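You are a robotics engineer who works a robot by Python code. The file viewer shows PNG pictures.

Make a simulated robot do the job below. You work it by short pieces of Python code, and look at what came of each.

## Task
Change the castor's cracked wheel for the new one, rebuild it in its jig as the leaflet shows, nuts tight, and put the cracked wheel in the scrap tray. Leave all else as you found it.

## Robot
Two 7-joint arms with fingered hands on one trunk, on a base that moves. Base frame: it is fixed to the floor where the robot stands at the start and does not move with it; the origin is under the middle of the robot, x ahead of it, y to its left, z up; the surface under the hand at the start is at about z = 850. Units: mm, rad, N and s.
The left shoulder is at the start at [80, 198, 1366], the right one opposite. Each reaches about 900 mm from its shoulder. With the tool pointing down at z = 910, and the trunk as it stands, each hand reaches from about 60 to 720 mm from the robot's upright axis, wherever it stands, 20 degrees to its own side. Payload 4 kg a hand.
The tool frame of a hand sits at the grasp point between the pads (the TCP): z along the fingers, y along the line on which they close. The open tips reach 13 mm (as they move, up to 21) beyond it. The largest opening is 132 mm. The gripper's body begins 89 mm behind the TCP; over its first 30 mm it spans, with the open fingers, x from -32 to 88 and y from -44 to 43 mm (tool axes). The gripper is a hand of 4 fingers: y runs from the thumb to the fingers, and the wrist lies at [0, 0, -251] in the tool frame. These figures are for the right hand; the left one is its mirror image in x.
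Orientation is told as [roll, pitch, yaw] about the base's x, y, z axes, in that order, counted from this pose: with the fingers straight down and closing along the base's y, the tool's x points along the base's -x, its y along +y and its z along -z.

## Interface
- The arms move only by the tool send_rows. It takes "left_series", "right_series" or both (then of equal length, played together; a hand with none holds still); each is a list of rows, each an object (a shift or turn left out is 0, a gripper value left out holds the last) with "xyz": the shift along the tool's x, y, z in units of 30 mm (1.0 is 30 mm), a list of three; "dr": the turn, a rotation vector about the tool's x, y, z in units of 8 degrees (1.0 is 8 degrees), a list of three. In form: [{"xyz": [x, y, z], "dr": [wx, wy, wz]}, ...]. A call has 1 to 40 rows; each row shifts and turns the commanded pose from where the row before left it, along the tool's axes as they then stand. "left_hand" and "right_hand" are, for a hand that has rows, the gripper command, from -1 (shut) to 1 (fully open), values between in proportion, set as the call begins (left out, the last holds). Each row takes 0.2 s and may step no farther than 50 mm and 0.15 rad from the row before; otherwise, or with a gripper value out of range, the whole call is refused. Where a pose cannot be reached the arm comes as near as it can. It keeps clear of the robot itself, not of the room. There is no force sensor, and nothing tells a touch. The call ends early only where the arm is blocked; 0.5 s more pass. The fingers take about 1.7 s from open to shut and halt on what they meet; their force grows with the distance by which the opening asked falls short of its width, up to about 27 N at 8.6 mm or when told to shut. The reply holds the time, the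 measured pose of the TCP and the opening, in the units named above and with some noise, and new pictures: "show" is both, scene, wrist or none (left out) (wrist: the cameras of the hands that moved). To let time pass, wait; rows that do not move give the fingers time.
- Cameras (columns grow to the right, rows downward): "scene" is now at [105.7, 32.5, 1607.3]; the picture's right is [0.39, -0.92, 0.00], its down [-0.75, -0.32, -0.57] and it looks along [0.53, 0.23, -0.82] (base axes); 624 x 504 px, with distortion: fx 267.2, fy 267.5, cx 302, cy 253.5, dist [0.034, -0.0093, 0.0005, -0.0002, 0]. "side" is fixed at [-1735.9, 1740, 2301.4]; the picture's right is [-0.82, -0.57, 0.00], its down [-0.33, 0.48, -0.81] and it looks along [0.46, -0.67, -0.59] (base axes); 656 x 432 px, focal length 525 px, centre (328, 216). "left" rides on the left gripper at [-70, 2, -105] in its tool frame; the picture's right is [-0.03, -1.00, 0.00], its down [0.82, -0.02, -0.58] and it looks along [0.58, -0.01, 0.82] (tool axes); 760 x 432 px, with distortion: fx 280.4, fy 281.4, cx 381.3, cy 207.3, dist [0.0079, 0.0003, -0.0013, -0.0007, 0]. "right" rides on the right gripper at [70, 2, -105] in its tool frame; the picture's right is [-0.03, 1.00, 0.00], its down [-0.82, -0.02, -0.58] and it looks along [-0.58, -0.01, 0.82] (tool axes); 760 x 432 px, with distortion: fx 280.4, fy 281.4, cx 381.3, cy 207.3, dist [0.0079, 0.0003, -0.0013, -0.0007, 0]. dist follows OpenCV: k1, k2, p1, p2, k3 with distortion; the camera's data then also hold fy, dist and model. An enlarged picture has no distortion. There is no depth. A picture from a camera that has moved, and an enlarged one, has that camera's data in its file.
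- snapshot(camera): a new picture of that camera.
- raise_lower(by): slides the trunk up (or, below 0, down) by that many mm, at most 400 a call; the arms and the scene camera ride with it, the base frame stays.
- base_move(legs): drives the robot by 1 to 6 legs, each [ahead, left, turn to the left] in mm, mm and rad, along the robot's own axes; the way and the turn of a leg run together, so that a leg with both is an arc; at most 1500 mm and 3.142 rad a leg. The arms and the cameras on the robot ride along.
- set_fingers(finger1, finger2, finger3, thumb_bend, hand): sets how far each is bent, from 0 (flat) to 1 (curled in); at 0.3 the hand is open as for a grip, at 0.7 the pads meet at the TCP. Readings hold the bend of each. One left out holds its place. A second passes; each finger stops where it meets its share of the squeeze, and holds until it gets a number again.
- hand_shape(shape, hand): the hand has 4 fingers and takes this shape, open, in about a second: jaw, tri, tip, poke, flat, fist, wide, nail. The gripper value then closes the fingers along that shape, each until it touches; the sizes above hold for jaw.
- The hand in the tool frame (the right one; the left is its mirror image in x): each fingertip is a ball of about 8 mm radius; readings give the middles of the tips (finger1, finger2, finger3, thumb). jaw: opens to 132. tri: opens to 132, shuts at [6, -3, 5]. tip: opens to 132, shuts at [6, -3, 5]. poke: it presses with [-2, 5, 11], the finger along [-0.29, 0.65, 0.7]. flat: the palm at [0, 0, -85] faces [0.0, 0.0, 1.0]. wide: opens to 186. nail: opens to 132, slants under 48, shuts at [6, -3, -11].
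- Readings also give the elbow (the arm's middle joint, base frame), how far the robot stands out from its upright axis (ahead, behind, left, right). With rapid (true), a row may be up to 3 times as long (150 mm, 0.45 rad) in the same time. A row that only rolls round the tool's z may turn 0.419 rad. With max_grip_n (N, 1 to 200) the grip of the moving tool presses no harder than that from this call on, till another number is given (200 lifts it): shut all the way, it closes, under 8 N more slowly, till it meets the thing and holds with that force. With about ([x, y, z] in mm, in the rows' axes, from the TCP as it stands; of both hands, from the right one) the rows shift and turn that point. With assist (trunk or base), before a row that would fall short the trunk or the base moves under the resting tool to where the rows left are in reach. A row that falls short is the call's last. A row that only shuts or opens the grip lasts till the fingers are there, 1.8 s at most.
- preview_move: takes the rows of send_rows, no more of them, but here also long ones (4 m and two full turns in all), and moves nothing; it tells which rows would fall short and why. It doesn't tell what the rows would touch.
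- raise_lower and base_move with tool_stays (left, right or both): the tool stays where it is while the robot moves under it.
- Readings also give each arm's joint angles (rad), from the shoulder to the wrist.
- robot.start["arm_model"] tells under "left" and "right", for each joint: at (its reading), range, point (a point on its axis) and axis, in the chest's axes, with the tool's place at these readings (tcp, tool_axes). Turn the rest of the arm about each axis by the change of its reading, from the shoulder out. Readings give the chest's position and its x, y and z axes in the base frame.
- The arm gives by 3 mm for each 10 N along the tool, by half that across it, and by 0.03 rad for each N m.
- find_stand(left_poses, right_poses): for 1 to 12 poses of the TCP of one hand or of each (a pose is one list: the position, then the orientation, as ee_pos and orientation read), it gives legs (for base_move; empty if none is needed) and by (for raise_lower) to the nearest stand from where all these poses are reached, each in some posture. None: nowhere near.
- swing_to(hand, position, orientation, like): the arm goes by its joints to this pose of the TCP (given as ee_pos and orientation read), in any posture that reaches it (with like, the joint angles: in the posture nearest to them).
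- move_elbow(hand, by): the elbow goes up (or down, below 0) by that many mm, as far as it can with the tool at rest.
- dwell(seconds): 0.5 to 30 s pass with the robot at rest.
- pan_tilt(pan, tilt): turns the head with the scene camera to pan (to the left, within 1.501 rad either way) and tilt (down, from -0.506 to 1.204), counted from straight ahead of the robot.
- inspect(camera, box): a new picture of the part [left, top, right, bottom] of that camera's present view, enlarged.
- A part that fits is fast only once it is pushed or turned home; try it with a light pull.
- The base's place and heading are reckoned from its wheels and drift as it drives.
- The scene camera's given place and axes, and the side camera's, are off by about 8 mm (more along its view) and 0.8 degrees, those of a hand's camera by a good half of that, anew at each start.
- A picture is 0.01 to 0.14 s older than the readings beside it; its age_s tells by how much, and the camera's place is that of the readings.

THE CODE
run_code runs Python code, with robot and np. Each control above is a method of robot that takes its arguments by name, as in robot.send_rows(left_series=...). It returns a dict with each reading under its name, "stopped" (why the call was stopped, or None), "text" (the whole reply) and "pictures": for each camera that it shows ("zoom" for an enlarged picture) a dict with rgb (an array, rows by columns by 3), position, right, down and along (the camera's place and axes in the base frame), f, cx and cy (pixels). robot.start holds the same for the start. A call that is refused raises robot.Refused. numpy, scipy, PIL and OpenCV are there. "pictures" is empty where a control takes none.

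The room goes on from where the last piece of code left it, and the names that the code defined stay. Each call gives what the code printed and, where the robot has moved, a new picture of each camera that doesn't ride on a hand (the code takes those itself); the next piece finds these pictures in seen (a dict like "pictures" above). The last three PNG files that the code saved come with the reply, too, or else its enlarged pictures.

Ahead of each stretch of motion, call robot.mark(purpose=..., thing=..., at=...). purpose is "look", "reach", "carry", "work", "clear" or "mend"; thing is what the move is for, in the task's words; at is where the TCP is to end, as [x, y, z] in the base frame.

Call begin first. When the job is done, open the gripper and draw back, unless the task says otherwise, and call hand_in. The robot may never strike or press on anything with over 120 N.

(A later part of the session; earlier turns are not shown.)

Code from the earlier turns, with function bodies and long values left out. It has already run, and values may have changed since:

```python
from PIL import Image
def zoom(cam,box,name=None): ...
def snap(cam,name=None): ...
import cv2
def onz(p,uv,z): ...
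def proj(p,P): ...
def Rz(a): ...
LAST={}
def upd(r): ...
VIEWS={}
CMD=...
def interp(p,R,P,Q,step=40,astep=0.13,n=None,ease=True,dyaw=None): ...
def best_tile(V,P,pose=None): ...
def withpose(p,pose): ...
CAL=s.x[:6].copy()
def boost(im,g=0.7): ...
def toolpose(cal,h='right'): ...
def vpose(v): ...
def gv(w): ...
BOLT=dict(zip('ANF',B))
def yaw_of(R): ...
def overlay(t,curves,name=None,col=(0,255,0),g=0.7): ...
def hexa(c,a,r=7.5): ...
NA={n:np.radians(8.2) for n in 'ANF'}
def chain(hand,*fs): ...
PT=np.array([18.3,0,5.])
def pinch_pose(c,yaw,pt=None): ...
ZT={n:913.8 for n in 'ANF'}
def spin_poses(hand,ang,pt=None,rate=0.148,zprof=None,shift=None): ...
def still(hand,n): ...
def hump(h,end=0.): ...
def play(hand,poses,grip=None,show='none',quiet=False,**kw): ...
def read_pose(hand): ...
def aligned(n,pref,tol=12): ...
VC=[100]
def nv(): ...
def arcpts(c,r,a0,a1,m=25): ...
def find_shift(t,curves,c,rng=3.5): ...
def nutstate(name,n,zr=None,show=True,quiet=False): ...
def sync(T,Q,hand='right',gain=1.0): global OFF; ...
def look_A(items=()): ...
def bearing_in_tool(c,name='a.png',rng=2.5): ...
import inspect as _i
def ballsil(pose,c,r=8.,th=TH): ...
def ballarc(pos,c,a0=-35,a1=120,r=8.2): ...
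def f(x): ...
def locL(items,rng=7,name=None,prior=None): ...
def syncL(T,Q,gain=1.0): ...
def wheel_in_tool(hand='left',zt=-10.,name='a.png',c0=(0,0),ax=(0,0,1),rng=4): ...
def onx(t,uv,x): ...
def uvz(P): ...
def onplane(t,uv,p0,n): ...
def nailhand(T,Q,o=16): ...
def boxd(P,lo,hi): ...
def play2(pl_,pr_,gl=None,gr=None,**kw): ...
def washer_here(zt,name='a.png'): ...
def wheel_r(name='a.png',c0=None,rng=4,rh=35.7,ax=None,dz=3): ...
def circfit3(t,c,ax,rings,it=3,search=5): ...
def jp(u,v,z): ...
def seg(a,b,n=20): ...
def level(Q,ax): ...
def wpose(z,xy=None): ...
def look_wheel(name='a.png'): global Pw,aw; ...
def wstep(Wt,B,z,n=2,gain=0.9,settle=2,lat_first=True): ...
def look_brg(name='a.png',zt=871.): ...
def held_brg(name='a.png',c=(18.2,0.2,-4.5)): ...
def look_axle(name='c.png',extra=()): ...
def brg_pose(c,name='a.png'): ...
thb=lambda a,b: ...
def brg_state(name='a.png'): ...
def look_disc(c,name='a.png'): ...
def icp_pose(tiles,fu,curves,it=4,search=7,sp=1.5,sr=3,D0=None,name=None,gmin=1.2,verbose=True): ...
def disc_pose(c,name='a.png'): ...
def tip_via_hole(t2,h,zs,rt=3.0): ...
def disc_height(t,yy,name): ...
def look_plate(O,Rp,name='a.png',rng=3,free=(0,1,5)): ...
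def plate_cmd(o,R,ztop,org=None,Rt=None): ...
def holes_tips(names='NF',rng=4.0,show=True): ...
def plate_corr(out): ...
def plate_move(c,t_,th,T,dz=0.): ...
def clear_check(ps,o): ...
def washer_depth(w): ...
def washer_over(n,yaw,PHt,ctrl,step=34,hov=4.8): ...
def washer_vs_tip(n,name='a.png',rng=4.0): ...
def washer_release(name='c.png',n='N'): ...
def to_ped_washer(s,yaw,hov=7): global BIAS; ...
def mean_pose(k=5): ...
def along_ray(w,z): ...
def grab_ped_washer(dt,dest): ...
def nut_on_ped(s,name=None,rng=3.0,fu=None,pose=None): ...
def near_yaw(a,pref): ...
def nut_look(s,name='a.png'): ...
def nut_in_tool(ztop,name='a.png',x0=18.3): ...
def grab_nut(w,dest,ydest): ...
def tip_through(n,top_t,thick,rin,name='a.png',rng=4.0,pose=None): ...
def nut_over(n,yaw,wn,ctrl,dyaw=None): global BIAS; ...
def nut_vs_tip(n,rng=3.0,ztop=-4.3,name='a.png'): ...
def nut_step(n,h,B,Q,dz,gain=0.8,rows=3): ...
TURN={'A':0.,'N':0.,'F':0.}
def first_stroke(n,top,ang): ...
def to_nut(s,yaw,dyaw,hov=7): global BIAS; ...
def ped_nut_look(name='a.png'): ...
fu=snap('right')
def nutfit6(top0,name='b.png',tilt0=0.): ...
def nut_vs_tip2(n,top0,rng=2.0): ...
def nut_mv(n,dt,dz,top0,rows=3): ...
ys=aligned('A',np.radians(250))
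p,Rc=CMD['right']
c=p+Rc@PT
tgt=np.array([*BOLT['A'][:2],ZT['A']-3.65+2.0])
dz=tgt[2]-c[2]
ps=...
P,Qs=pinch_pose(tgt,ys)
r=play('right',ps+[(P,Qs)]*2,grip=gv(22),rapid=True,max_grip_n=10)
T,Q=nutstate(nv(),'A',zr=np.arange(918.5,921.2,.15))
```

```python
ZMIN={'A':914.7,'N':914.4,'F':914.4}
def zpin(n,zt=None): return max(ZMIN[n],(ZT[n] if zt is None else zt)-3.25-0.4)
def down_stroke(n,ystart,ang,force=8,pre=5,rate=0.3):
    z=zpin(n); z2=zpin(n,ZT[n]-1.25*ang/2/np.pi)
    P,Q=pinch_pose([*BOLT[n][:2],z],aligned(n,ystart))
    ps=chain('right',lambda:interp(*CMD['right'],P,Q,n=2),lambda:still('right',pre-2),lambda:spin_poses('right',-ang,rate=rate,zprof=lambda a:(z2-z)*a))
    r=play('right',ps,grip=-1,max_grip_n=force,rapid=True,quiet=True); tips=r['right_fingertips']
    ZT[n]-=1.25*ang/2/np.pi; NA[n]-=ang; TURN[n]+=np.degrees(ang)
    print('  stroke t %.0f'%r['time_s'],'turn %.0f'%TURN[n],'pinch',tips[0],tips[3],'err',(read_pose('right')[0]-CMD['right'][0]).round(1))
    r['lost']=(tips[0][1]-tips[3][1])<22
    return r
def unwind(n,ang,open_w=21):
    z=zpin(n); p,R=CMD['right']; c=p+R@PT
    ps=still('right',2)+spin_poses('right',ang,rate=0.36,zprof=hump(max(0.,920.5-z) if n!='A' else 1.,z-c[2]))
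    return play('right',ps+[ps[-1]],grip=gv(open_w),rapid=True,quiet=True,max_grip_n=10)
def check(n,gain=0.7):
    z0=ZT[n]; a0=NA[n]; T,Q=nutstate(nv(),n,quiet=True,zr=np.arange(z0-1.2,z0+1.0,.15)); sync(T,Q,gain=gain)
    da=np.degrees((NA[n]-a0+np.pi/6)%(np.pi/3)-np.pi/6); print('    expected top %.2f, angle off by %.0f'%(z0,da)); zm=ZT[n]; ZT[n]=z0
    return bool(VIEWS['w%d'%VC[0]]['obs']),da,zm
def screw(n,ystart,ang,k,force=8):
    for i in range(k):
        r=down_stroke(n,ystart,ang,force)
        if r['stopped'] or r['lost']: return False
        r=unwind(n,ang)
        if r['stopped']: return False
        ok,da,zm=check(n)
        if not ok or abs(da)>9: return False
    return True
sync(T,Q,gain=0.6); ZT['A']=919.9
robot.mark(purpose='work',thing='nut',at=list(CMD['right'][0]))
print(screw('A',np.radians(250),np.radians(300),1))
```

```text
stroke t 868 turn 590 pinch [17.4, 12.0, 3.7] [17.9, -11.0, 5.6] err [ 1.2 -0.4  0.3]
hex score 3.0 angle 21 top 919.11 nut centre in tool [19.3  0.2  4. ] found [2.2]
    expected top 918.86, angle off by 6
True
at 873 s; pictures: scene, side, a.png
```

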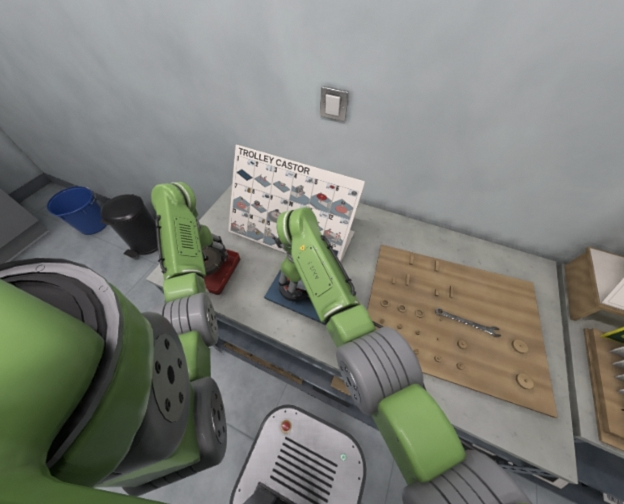

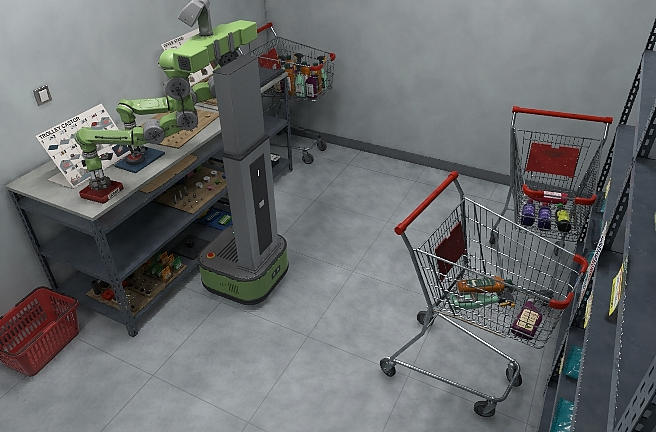

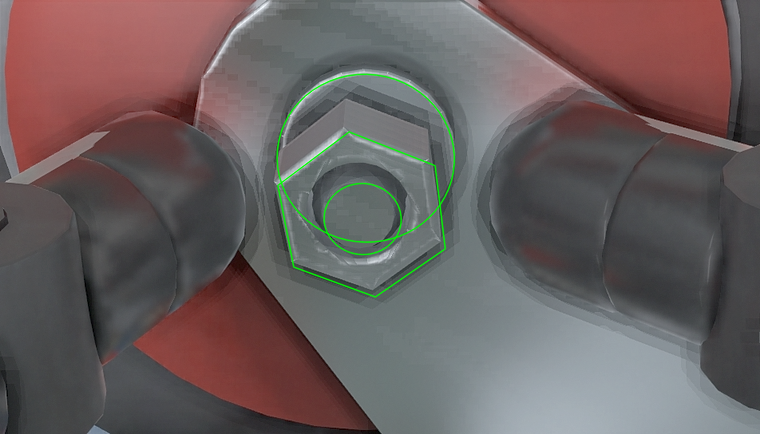

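```python
print(LAST['right_fingertips'],VC)
ims=[]
for v in ['w222','w223','w224','w%d'%VC[0]]:
    t=best_tile(VIEWS[v],BOLT['A'],vpose(v)); u=proj(t,BOLT['A']-[0,0,3]); x,y=int(u[0]),int(u[1])
    im=boost(t['rgb'],0.6)[max(0,y-150):y+130,x-120:x+120]; im=cv2.resize(im,None,fx=1.6,fy=1.6,interpolation=cv2.INTER_CUBIC); ims.append(np.pad(im,((0,448-im.shape[0]),(0,0),(0,0))))
Image.fromarray(np.hstack(ims)).save('a.png')
zz=zoom('right',[352,105,408,160]); Image.fromarray(boost(zz['rgb'],0.6)).save('b.png')
```

```text
[[17.7, 18.2, 5.5], [-17.5, 17.7, 5.3], [-17.6, -18.2, 4.4], [17.2, -18.3, 4.8]] [225]
at 873 s; pictures: a.png, b.png
```

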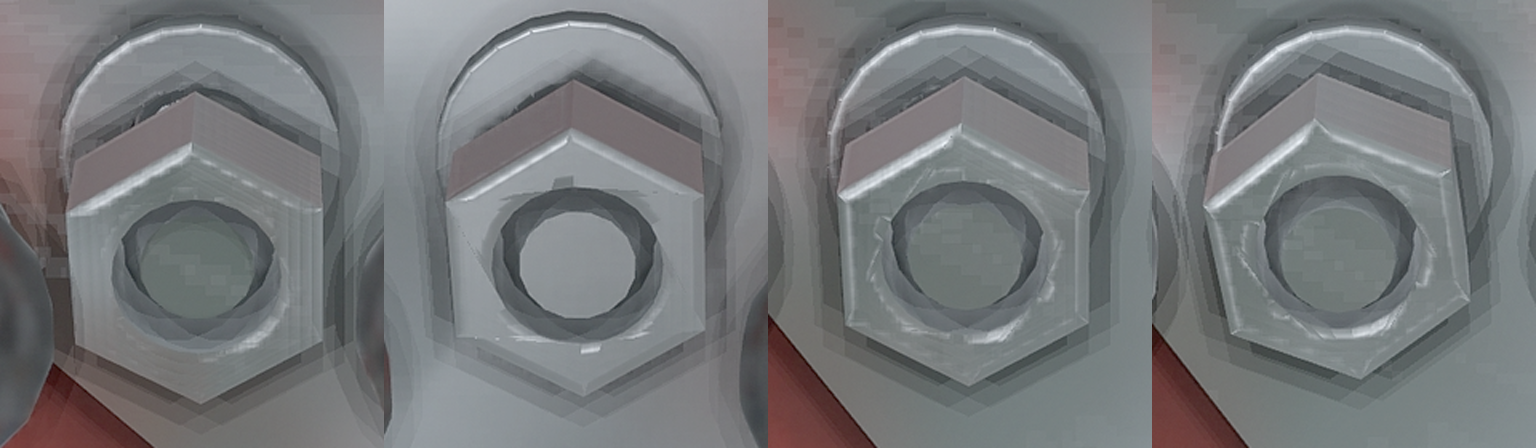

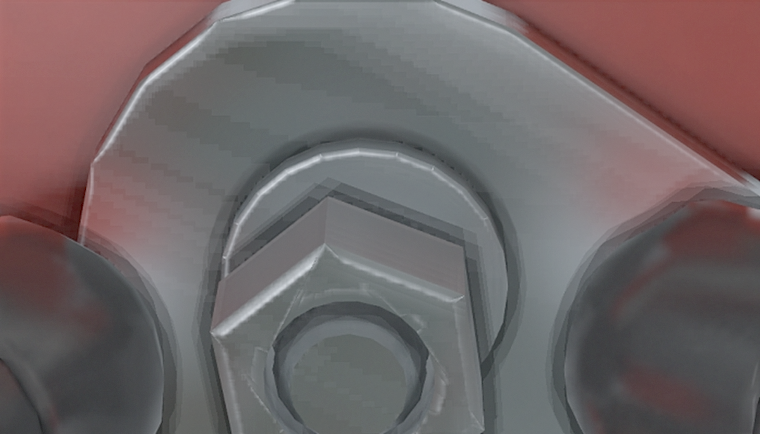

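```python
ZT['A']=919.0; TURN['A']-=6
def check(n,gain=0.7):
    z0=ZT[n]; a0=NA[n]; T,Q=nutstate(nv(),n,quiet=True,zr=np.arange(z0-1.6,z0+1.2,.15)); sync(T,Q,gain=gain)
    da=np.degrees((NA[n]-a0+np.pi/6)%(np.pi/3)-np.pi/6); print('    expected top %.2f, angle off by %.0f'%(z0,da)); zm=ZT[n]; ZT[n]=z0+1.25*da/360; TURN[n]-=da
    return bool(VIEWS['w%d'%VC[0]]['obs']),da,zm
def screw(n,ystart,ang,k,force=8):
    for i in range(k):
        y0=aligned(n,ystart)
        r=down_stroke(n,ystart,ang,force)
        if r['stopped'] or (r['right_fingertips'][0][1]-r['right_fingertips'][3][1])<17: return False
        r=unwind(n,ang+aligned(n,ystart)-y0)
        if r['stopped']: return False
        ok,da,zm=check(n)
        if not ok or abs(da)>12: return False
    return True
print(screw('A',np.radians(250),np.radians(300),3),TURN,ZT)
```

```text
stroke t 878 turn 884 pinch [17.4, 13.1, 4.9] [18.1, -11.1, 4.9] err [ 0.2 -0.9  0.2]
hex score 3.0 angle 29 top 917.96 nut centre in tool [18.6 -0.1  5.3] found [2.3]
    expected top 917.96, angle off by 8
  stroke t 889 turn 1176 pinch [17.9, 11.6, 5.1] [17.9, -12.3, 4.5] err [ 2.  -0.4  0.3]
hex score 3.0 angle 29 top 916.49 nut centre in tool [19.3 -0.2  5.5] found [2.5]
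    expected top 916.94, angle off by 0
  stroke t 899 turn 1476 pinch [18.6, 10.6, 4.0] [19.0, -11.9, 4.9] err [-1.4  2.   3.8]
hex score 2.7 angle 29 top 914.70 nut centre in tool [17.9  0.2 10.4] found [2.2]
    expected top 915.90, angle off by 0
True {'A': np.float64(1476.0), 'N': np.float64(160.0), 'F': np.float64(160.0)} {'A': np.float64(915.9027777777779), 'N': np.float64(919.5499999999997), 'F': np.float64(920.1499999999996)}
at 905 s; pictures: scene, side, a.png
```

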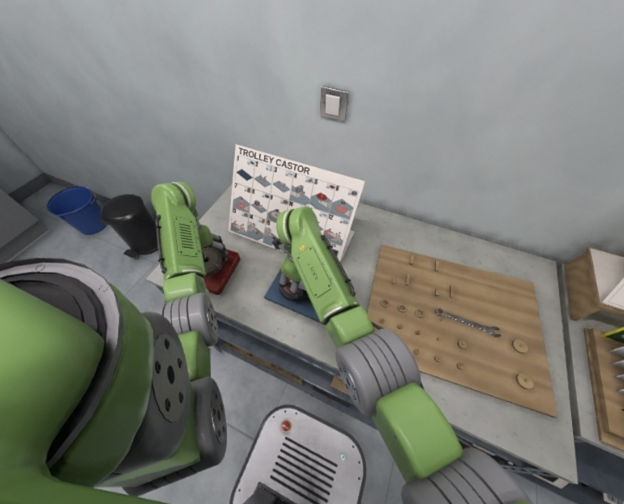

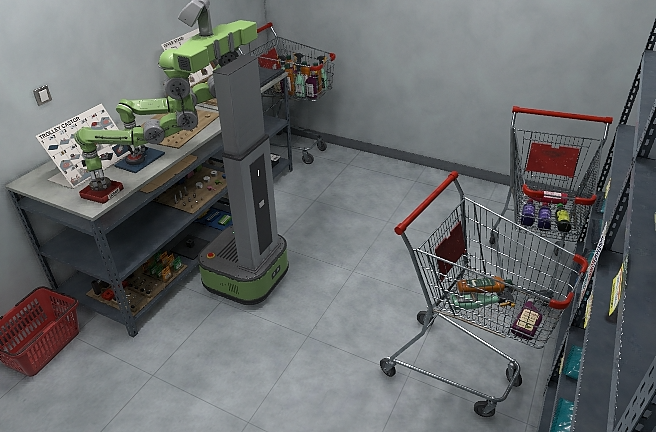

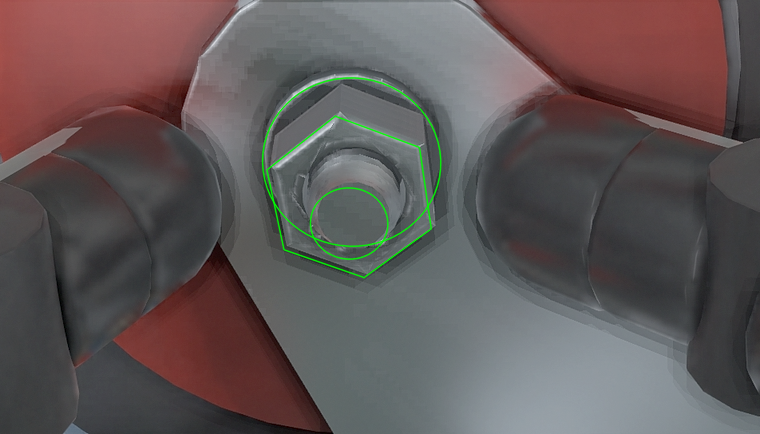

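```python
print(read_pose('right')[0],CMD['right'][0],np.degrees(yaw_of(CMD['right'][1])),LAST['right_joint angles']); print(LAST['text'][:900])
fu=snap('right'); Image.fromarray(fu['rgb']).save('c.png')
zz=zoom('right',[348,103,404,158]); Image.fromarray(boost(zz['rgb'],0.6)).save('b.png')
ims=[]
for v in ['w%d'%(VC[0]-k) for k in (3,2,1,0)]:
    t=best_tile(VIEWS[v],BOLT['A'],vpose(v)); u=proj(t,BOLT['A']-[0,0,3]); x,y=int(u[0]),int(u[1])
    im=boost(t['rgb'],0.6)[max(0,y-150):y+130,x-120:x+120]; im=cv2.resize(im,None,fx=1.6,fy=1.6,interpolation=cv2.INTER_CUBIC); ims.append(np.pad(im,((0,448-im.shape[0]),(0,0),(0,0))))
Image.fromarray(np.hstack(ims)).save('a.png')
```

```text
[524.08 310.02 922.  ] [523.7  311.52 921.22] -98.14766801904078 [-0.805, 0.415, 0.731, 0.529, 2.447, 2.054, -2.726]
Traceback (most recent call last):
  File "code364", line 1, in <module>
    print(read_pose('right')[0],CMD['right'][0],np.degrees(yaw_of(CMD['right'][1])),LAST['right_joint angles']); print(LAST['text'][:900])
                                                                                                                       ~~~~^^^^^^^^
KeyError: 'text'
at 905 s; pictures: none, as the robot has not moved
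```

```python
fu=snap('right'); Image.fromarray(fu['rgb']).save('c.png')
zz=zoom('right',[348,103,404,158]); Image.fromarray(boost(zz['rgb'],0.6)).save('b.png')
ims=[]
for v in ['w%d'%(VC[0]-k) for k in (3,2,1,0)]:
    t=best_tile(VIEWS[v],BOLT['A'],vpose(v)); u=proj(t,BOLT['A']-[0,0,3]); x,y=int(u[0]),int(u[1])
    im=boost(t['rgb'],0.6)[max(0,y-150):y+130,x-120:x+120]; im=cv2.resize(im,None,fx=1.6,fy=1.6,interpolation=cv2.INTER_CUBIC); ims.append(np.pad(im,((0,448-im.shape[0]),(0,0),(0,0))))
Image.fromarray(np.hstack(ims)).save('a.png')
```

```text
at 905 s; pictures: c.png, b.png, a.png
```

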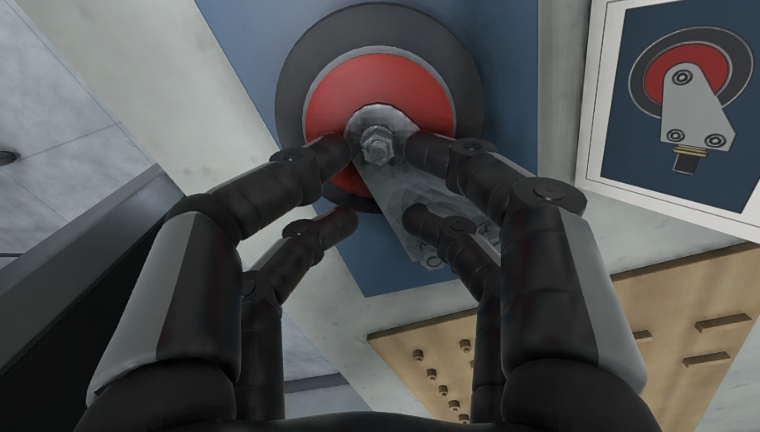

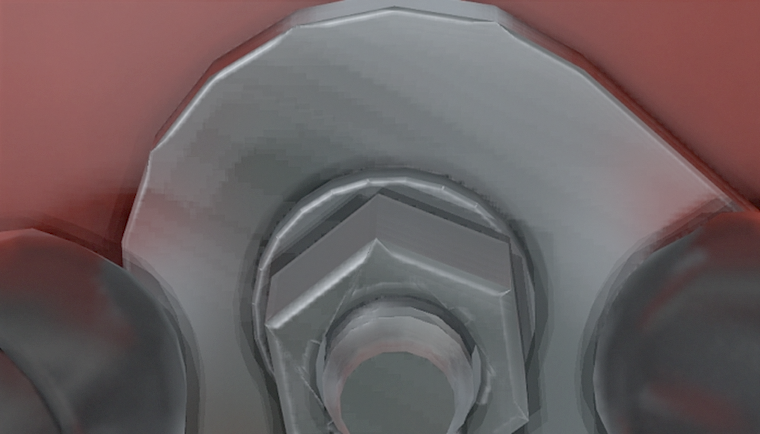

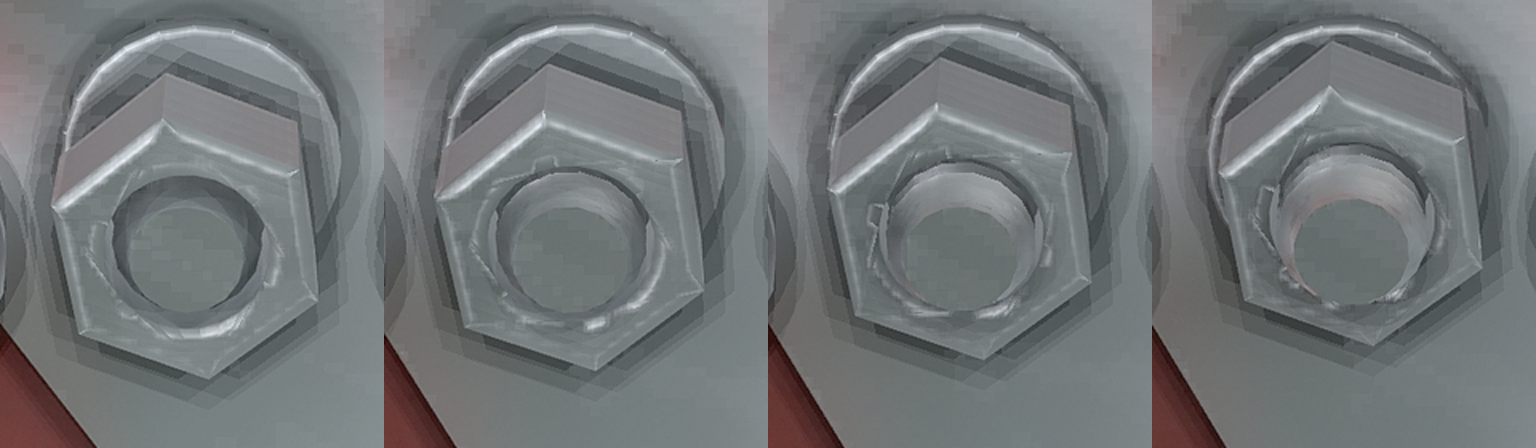

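```python
def stack_fit(v,n,zt,name=None):
    pose=vpose(v); b=BOLT[n]; t=best_tile(VIEWS[v],b,pose); d=pose[0]-b; a=np.degrees(np.arctan2(d[1],d[0])); out={}; cv=[]
    items={'washer':(907.3,lambda c:[arcpts(c,7.85,a-75,a+75,30),arcpts(c-[0,0,1.5],8.0,a-60,a+60,20)]),'tip':(919.5,lambda c:[arcpts(c,3.1,0,355,30)]),
           'hex':(zt,lambda c:[hexa(c,NA_v[v],7.35)[i]*(1-k)+hexa(c,NA_v[v],7.35)[i+1]*k for i in range(6) for k in [np.linspace(.15,.85,7)[:,None]]])}
    if n=='A': items['plate']=(905.7,lambda c:[arcpts(c,15.6,60,200,30)])
    for k,(z,fn) in items.items():
        c=np.array([b[0],b[1],z]); uv,s=find_shift(t,fn(c),c,2.0); P=onz(t,uv,z); e=(P-c)[:2]; u=d[:2]/np.linalg.norm(d[:2]); out[k]=(round(float(e@u),2),round(float(u[0]*e[1]-u[1]*e[0]),2),round(float(s),1)); cv+=fn(P)
    print(v,'tan %.2f'%(np.linalg.norm(d[:2])/(d[2]+4)),out); return overlay(t,cv,name,g=0.6)
NA_v={'w224':np.radians(15),'w225':np.radians(21),'w226':np.radians(29),'w227':np.radians(29),'w228':np.radians(29)}
ims=[stack_fit(v,'A',z) for v,z in zip(NA_v,[920.0,919.0,917.96,916.94,915.9])]
Image.fromarray(np.hstack(ims[-2:])).save('a.png')
Image.fromarray(boost(zoom('scene',[272,264,342,312])['rgb'],0.8)).save('b.png'); Image.fromarray(boost(zoom('side',[118,138,160,166])['rgb'],0.8)).save('c.png')
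```

```text
w224 tan 0.46 {'washer': (-0.02, -0.18, 2.6), 'tip': (0.65, -0.27, 2.0), 'hex': (0.6, -0.32, 2.6), 'plate': (0.09, -0.12, 1.4)}
w225 tan 0.45 {'washer': (-0.0, -0.31, 2.7), 'tip': (0.5, 0.39, 2.3), 'hex': (0.44, 0.17, 2.5), 'plate': (0.4, -0.24, 1.3)}
w226 tan 0.46 {'washer': (0.01, -0.18, 2.7), 'tip': (0.53, 0.31, 1.8), 'hex': (0.22, -0.01, 2.6), 'plate': (-0.28, 0.15, 1.1)}
w227 tan 0.46 {'washer': (-0.02, -0.05, 2.6), 'tip': (0.22, 0.21, 1.9), 'hex': (0.48, -0.13, 2.6), 'plate': (-0.08, 0.09, 1.5)}
w228 tan 0.45 {'washer': (-0.06, 0.02, 2.6), 'tip': (0.73, -0.19, 2.1), 'hex': (0.61, -0.58, 2.6), 'plate': (-1.74, 0.28, 1.3)}
at 905 s; pictures: a.png, b.png, c.png
```

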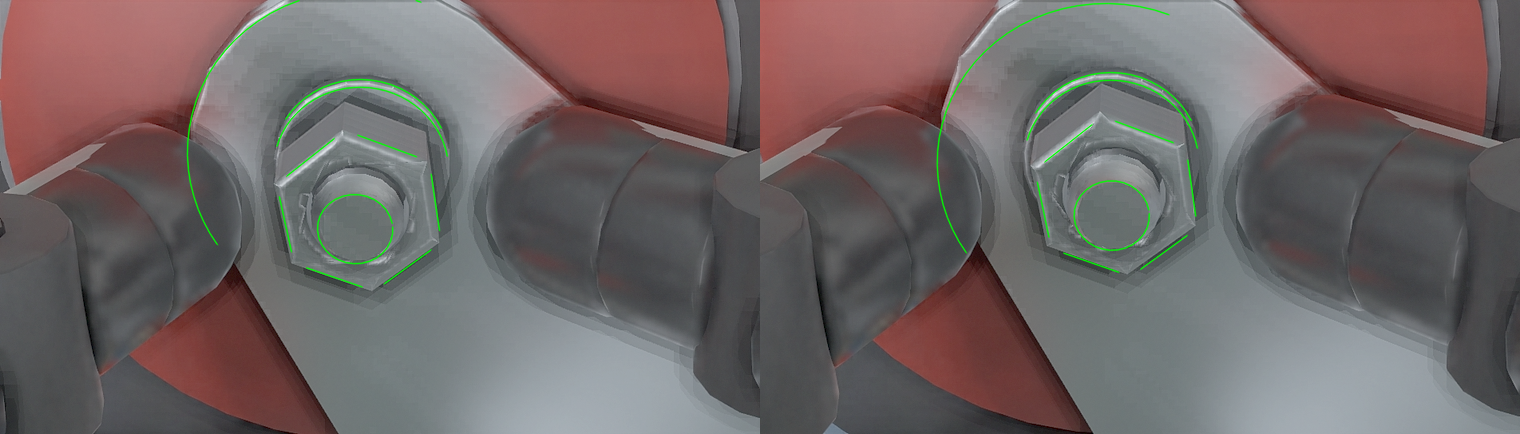

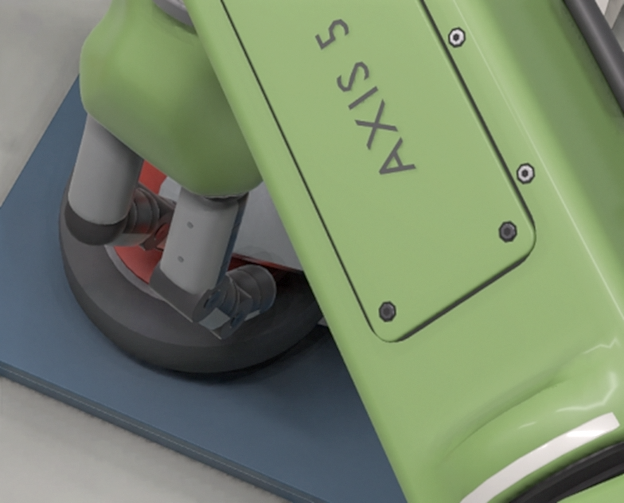

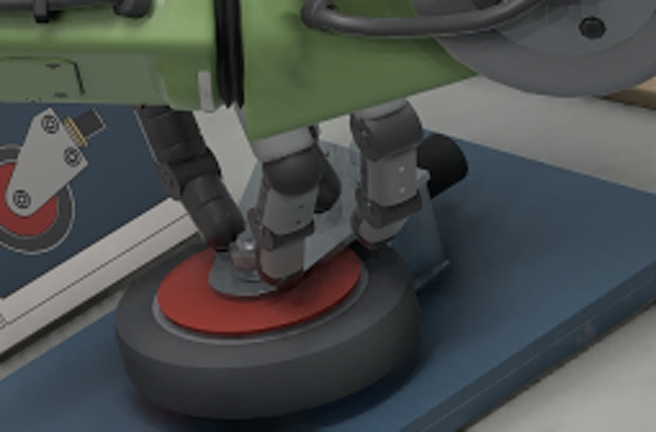

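```python
def lag(n):
    z0=ZT[n]; a0=NA[n]; T,Q=nutstate(nv(),n,quiet=True,zr=np.arange(z0-1.6,z0+0.8,.2)); ZT[n]=z0
    da=np.degrees((NA[n]-a0+np.pi/6)%(np.pi/3)-np.pi/6); l=np.degrees((NA[n]-yaw_of(Q)+np.pi/6)%(np.pi/3)-np.pi/6)
    TURN[n]-=da; ZT[n]+=1.25*da/360
    print('   turn %.0f top %.2f lost %.0f nut-hand %.0f yaw %.0f'%(TURN[n],ZT[n],da,l,np.degrees(yaw_of(Q))),'T-cmd',(T-CMD['right'][0]).round(1)); return da,l,T,Q
def more(n,ang,force=6,rate=0.2):
    ps=spin_poses('right',-ang,rate=rate); r=play('right',ps+[ps[-1]],max_grip_n=force,rapid=True,quiet=True); tips=r['right_fingertips']; print('  pinch',tips[0],tips[3])
    ZT[n]-=1.25*ang/2/np.pi; NA[n]-=ang; TURN[n]+=np.degrees(ang); return lag(n)
r=down_stroke('A',np.radians(250),np.radians(255),force=6,pre=7); da,l,T,Q=lag('A')
```

```text
stroke t 910 turn 1731 pinch [18.4, 10.8, 5.0] [17.7, -12.9, 5.6] err [-1.2  1.1  0.5]
hex score 2.1 angle 14 top 914.22 nut centre in tool [18.1 -0.7  8.9] found [2.3]
   turn 1731 top 915.02 lost 0 nut-hand 7 yaw 7 T-cmd [-0.2  0.7  0. ]
at 910 s; pictures: scene, side, a.png
```

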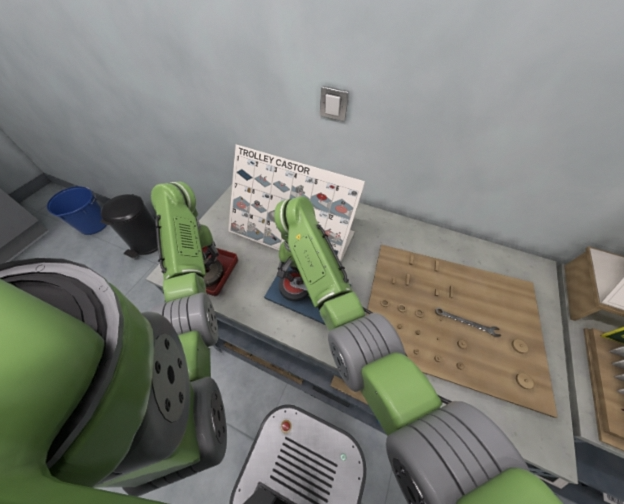

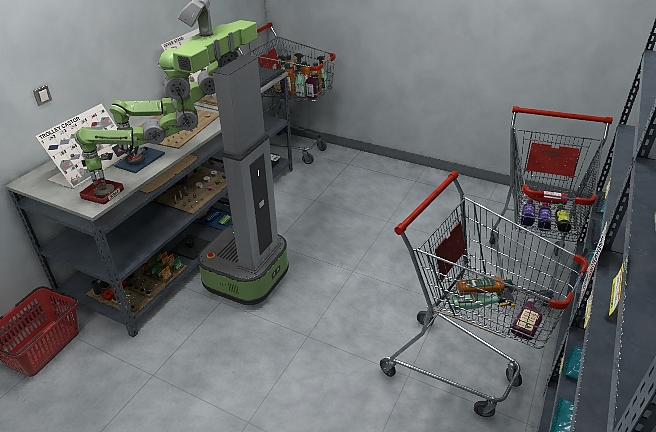

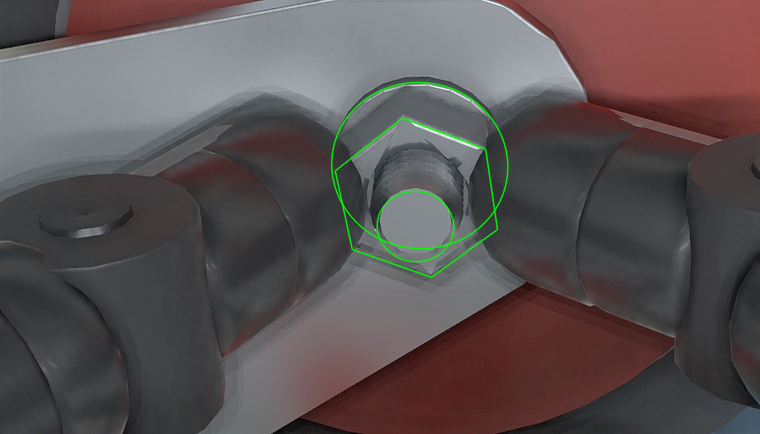

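```python
print(LAST['left_grip_width'],LAST['left_fingertips'],read_pose('left')[0])
Image.fromarray(boost(zoom('scene',[180,232,255,300])['rgb'],0.8)).save('b.png'); Image.fromarray(boost(zoom('side',[72,160,132,205])['rgb'],0.8)).save('c.png')
Image.fromarray(snap('left')['rgb']).save('a.png')
```

```text
0.1 [[-18.4, -1.2, 1.5], [18.1, 2.3, 3.9], [18.1, -6.2, 6.1], [-18.1, -7.5, 5.9]] [439.  607.7 914.4]
at 910 s; pictures: b.png, c.png, a.png
```

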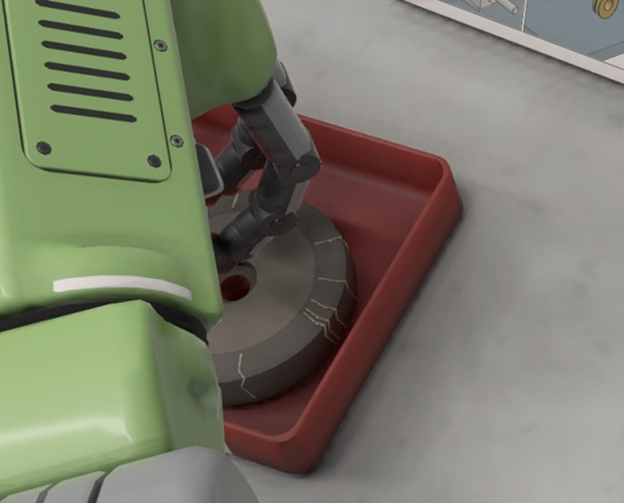

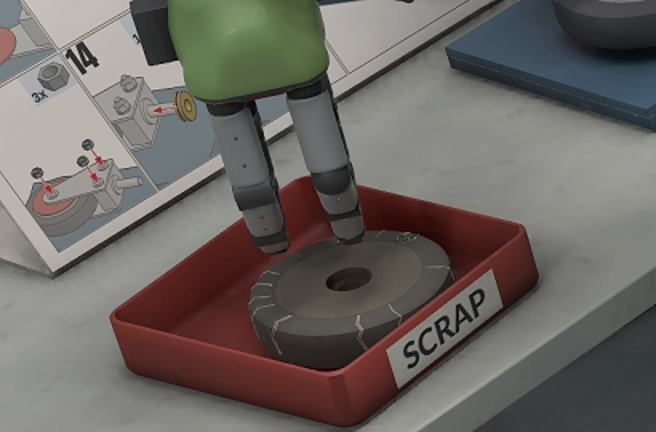

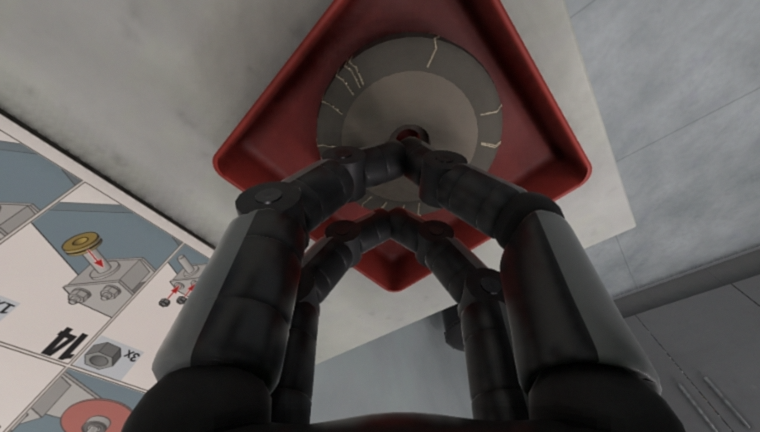

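```python
da,l,T,Q=more('A',np.radians(28),force=6)
if da<5: da,l,T,Q=more('A',np.radians(28),force=6)
```

```text
pinch [18.4, 10.8, 5.0] [17.7, -12.9, 5.6]
hex score 2.0 angle 45 top 914.92 nut centre in tool [18.4 -0.   8.4] found [2.1]
   turn 1760 top 914.92 lost -1 nut-hand 6 yaw -21 T-cmd [ 0.1 -0.1  0.3]
  pinch [18.0, 11.8, 4.9] [17.7, -12.9, 5.6]
hex score 2.0 angle 23 top 913.62 nut centre in tool [18.  -0.1  9.2] found [2.1]
   turn 1782 top 914.84 lost 6 nut-hand 12 yaw -49 T-cmd [-0.2  0.2 -0.2]
at 913 s; pictures: scene, side, a.png
```

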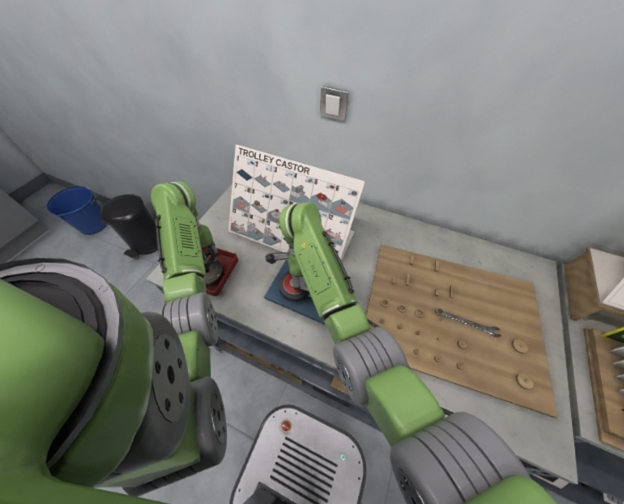

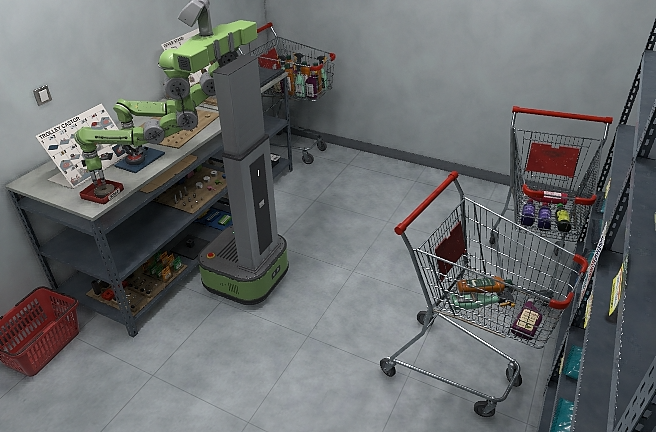

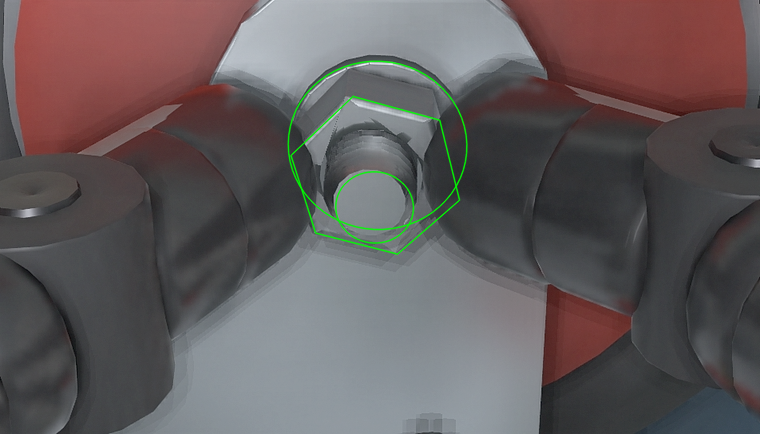

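```python
r=unwind('A',np.radians(83+49)); ok,da,zm=check('A'); print(np.degrees(NA['A']),TURN)
r=down_stroke('A',np.radians(83),np.radians(25),force=6,pre=7,rate=0.2); da,l,T,Q=lag('A')
```

```text
hex score 1.7 angle 30 top 914.69 nut centre in tool [17.1 -0.7  8.8] found [1.9]
    expected top 914.84, angle off by 7
29.999999999999996 {'A': np.float64(1775.0), 'N': np.float64(160.0), 'F': np.float64(160.0)}
  stroke t 918 turn 1800 pinch [17.6, 14.8, 4.1] [17.7, -9.7, 4.3] err [1.1 2.6 0.3]
hex score 1.5 angle 21 top 915.78 nut centre in tool [20.2  1.4  8.5] found [2.2]
   turn 1784 top 914.83 lost 16 nut-hand 16 yaw 65 T-cmd [2.1 1.  1.5]
at 918 s; pictures: scene, side, a.png
```

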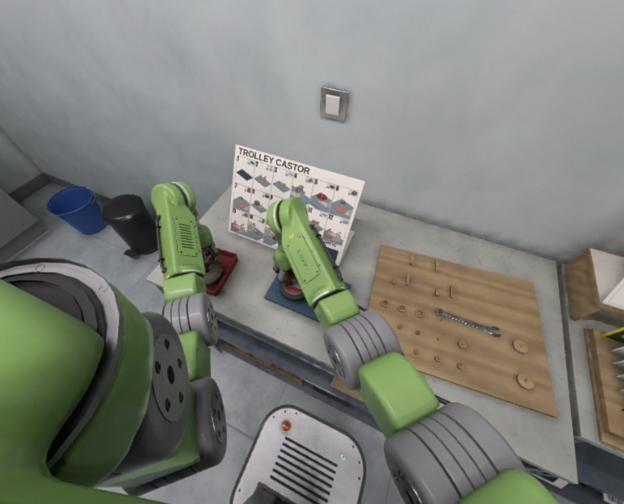

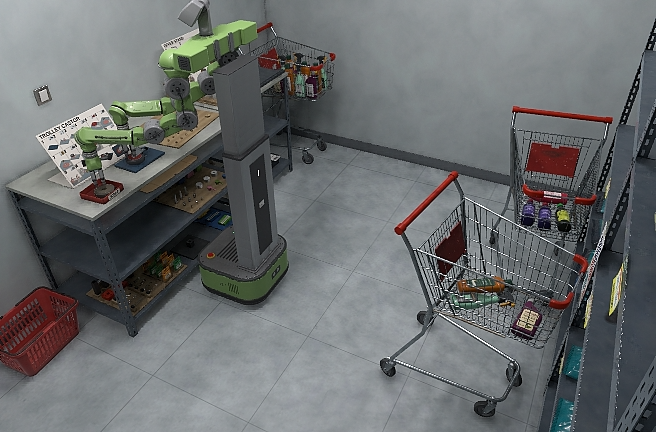

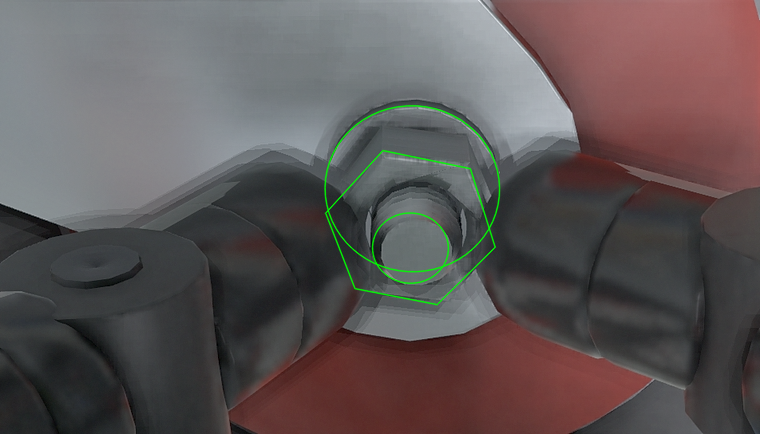

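```python
def over_to(n,ystart,lift=16):
    ys=aligned(n,ystart); p,Rc=CMD['right']; c=p+Rc@PT; tgt=np.array([*BOLT[n][:2],zpin(n)+2.0]); P,Qs=pinch_pose(tgt,ys)
    robot.mark(purpose='reach',thing='nut',at=list(P))
    y0=yaw_of(Rc); dy=(ys-y0)%(2*np.pi); dy=dy-2*np.pi if dy>np.radians(320) else dy
    k=max(4,int(np.ceil(abs(dy)/0.34))+1); zt=932.
    ps=still('right',2)+[(p+[0,0,0.6*(zt-c[2])],Rc)]
    w=np.r_[0.5,np.ones(k-2),0.5]; s=np.cumsum(w)/w.sum()
    for i,a in enumerate(s):
        R2=Rz(dy*a)@Rc; cc=c+(tgt-c)*a; cc[2]=zt if i<k-1 else zt-4; ps.append((cc-R2@PT,R2))
    ps+=[(P+[0,0,4],Qs),(P,Qs),(P,Qs)]
    r=play('right',ps,grip=gv(22),rapid=True,max_grip_n=10)
    z0=ZT[n]; T,Q=nutstate(nv(),n,zr=np.arange(z0-1.6,z0+1,.15)); ZT[n]=z0; sync(T,Q,gain=0.6)
ZT['N']=919.6; ZT['F']=919.6; ZT['A']=914.4
print(np.degrees(NA['N']),np.degrees(NA['F']))
over_to('N',np.radians(242))
```

```text
6.000000000000001 13.0
t 922.8 r [537.9 246.6 922.6] err [ 0.6  1.1 -0.3] rot [ 2.  0. -0.] w 21.6 j7 -2.618  
w234 TCP [537.23 246.01 921.28] off [-0.05  0.5  -1.67] bias [ 2.43 -1.47 -1.55] res [('bN', 2.3, [0.1, -0.2])]
hex score 2.6 angle 7 top 918.40 nut centre in tool [17.8  0.3  6.2] found [2.3]
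at 923 s; pictures: scene, side, a.png
```

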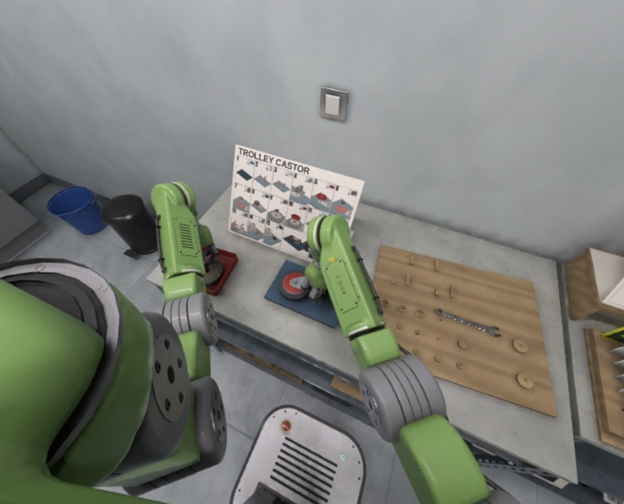

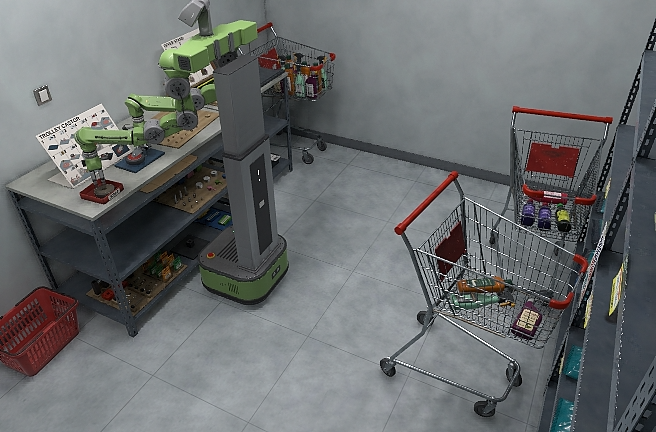

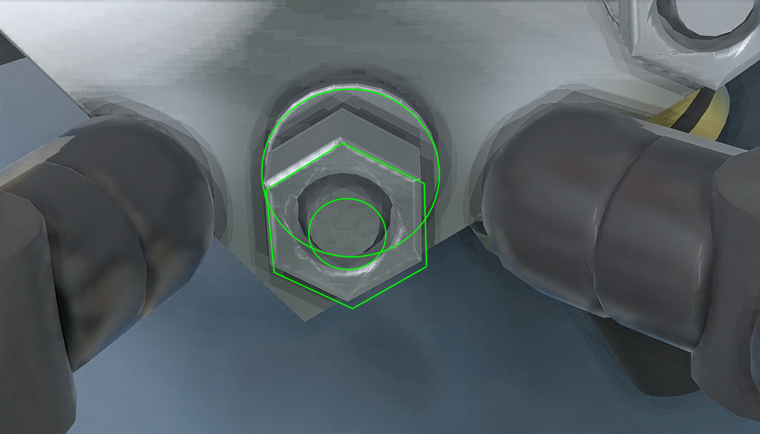

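```python
import types
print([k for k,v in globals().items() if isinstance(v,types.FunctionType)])
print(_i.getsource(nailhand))
zz=zoom('right',[381,95,551,225]); t=withpose(zz,toolpose(CAL)); im=boost(zz['rgb'],0.6).copy()
for y in range(10,61,5):
    cv2.polylines(im,[proj(t,np.array([[18.3,y,z] for z in np.linspace(-40,15,20)])).astype(np.int32)],False,(0,255,0) if y%10==0 else (0,120,0),1)
for z in range(-40,16,5):
    u=proj(t,np.array([[18.3,y,z] for y in np.linspace(10,60,20)])).astype(np.int32); cv2.polylines(im,[u],False,(255,255,0) if z%10==0 else (120,120,0),1); cv2.putText(im,str(z),tuple(int(a) for a in u[0]-[30,-4]),0,0.4,(255,255,0))
Image.fromarray(np.vstack([im,boost(zz['rgb'],0.6)])).save('a.png'); print(LAST['right_fingertips'])
```

```text
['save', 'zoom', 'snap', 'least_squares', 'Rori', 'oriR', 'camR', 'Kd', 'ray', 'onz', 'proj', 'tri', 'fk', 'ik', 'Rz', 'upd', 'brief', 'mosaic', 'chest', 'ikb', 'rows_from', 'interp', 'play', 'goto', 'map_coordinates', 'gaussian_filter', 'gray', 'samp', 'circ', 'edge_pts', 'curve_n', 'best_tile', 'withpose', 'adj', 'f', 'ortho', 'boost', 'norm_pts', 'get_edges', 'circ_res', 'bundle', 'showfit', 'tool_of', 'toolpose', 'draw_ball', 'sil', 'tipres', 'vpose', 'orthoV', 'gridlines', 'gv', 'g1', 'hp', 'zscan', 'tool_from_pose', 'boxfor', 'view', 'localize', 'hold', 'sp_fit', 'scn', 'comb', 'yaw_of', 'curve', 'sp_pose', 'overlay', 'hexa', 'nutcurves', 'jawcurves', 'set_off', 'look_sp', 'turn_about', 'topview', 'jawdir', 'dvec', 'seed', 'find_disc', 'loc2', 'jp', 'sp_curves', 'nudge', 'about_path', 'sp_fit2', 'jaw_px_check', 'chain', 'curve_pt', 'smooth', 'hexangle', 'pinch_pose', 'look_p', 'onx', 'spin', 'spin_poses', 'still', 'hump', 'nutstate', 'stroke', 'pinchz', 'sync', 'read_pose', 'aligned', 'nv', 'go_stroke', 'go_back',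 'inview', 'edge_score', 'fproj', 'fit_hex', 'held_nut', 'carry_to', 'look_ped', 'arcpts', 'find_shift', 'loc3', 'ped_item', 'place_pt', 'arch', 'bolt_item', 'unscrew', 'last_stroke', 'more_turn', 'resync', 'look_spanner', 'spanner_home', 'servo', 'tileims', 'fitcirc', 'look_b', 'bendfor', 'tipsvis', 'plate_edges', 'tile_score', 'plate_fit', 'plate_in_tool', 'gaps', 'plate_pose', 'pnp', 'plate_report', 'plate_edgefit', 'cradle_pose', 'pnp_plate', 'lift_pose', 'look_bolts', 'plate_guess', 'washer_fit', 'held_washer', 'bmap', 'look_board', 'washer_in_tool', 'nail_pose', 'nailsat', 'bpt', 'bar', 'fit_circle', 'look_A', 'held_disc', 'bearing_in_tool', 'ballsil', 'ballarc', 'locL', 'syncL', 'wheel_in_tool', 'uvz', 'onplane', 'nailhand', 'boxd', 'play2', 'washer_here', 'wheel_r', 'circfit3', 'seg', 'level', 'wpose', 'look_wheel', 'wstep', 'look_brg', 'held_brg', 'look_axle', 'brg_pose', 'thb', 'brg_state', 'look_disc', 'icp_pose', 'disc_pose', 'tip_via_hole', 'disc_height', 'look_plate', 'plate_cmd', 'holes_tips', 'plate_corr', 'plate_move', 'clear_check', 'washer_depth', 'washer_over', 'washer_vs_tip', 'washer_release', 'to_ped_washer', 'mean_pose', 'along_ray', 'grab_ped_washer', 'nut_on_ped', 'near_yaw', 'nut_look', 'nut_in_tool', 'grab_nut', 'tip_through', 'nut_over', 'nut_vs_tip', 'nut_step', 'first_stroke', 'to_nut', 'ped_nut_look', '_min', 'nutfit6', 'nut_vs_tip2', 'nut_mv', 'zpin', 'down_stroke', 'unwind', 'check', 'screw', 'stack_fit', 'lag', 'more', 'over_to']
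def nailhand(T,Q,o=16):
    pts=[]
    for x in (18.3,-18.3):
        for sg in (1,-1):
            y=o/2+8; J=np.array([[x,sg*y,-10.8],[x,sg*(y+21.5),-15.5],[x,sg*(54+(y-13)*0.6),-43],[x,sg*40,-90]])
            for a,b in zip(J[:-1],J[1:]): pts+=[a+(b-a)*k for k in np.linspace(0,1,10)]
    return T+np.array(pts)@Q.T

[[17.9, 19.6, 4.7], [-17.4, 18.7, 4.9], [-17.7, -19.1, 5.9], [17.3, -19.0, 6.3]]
at 923 s; pictures: a.png
```

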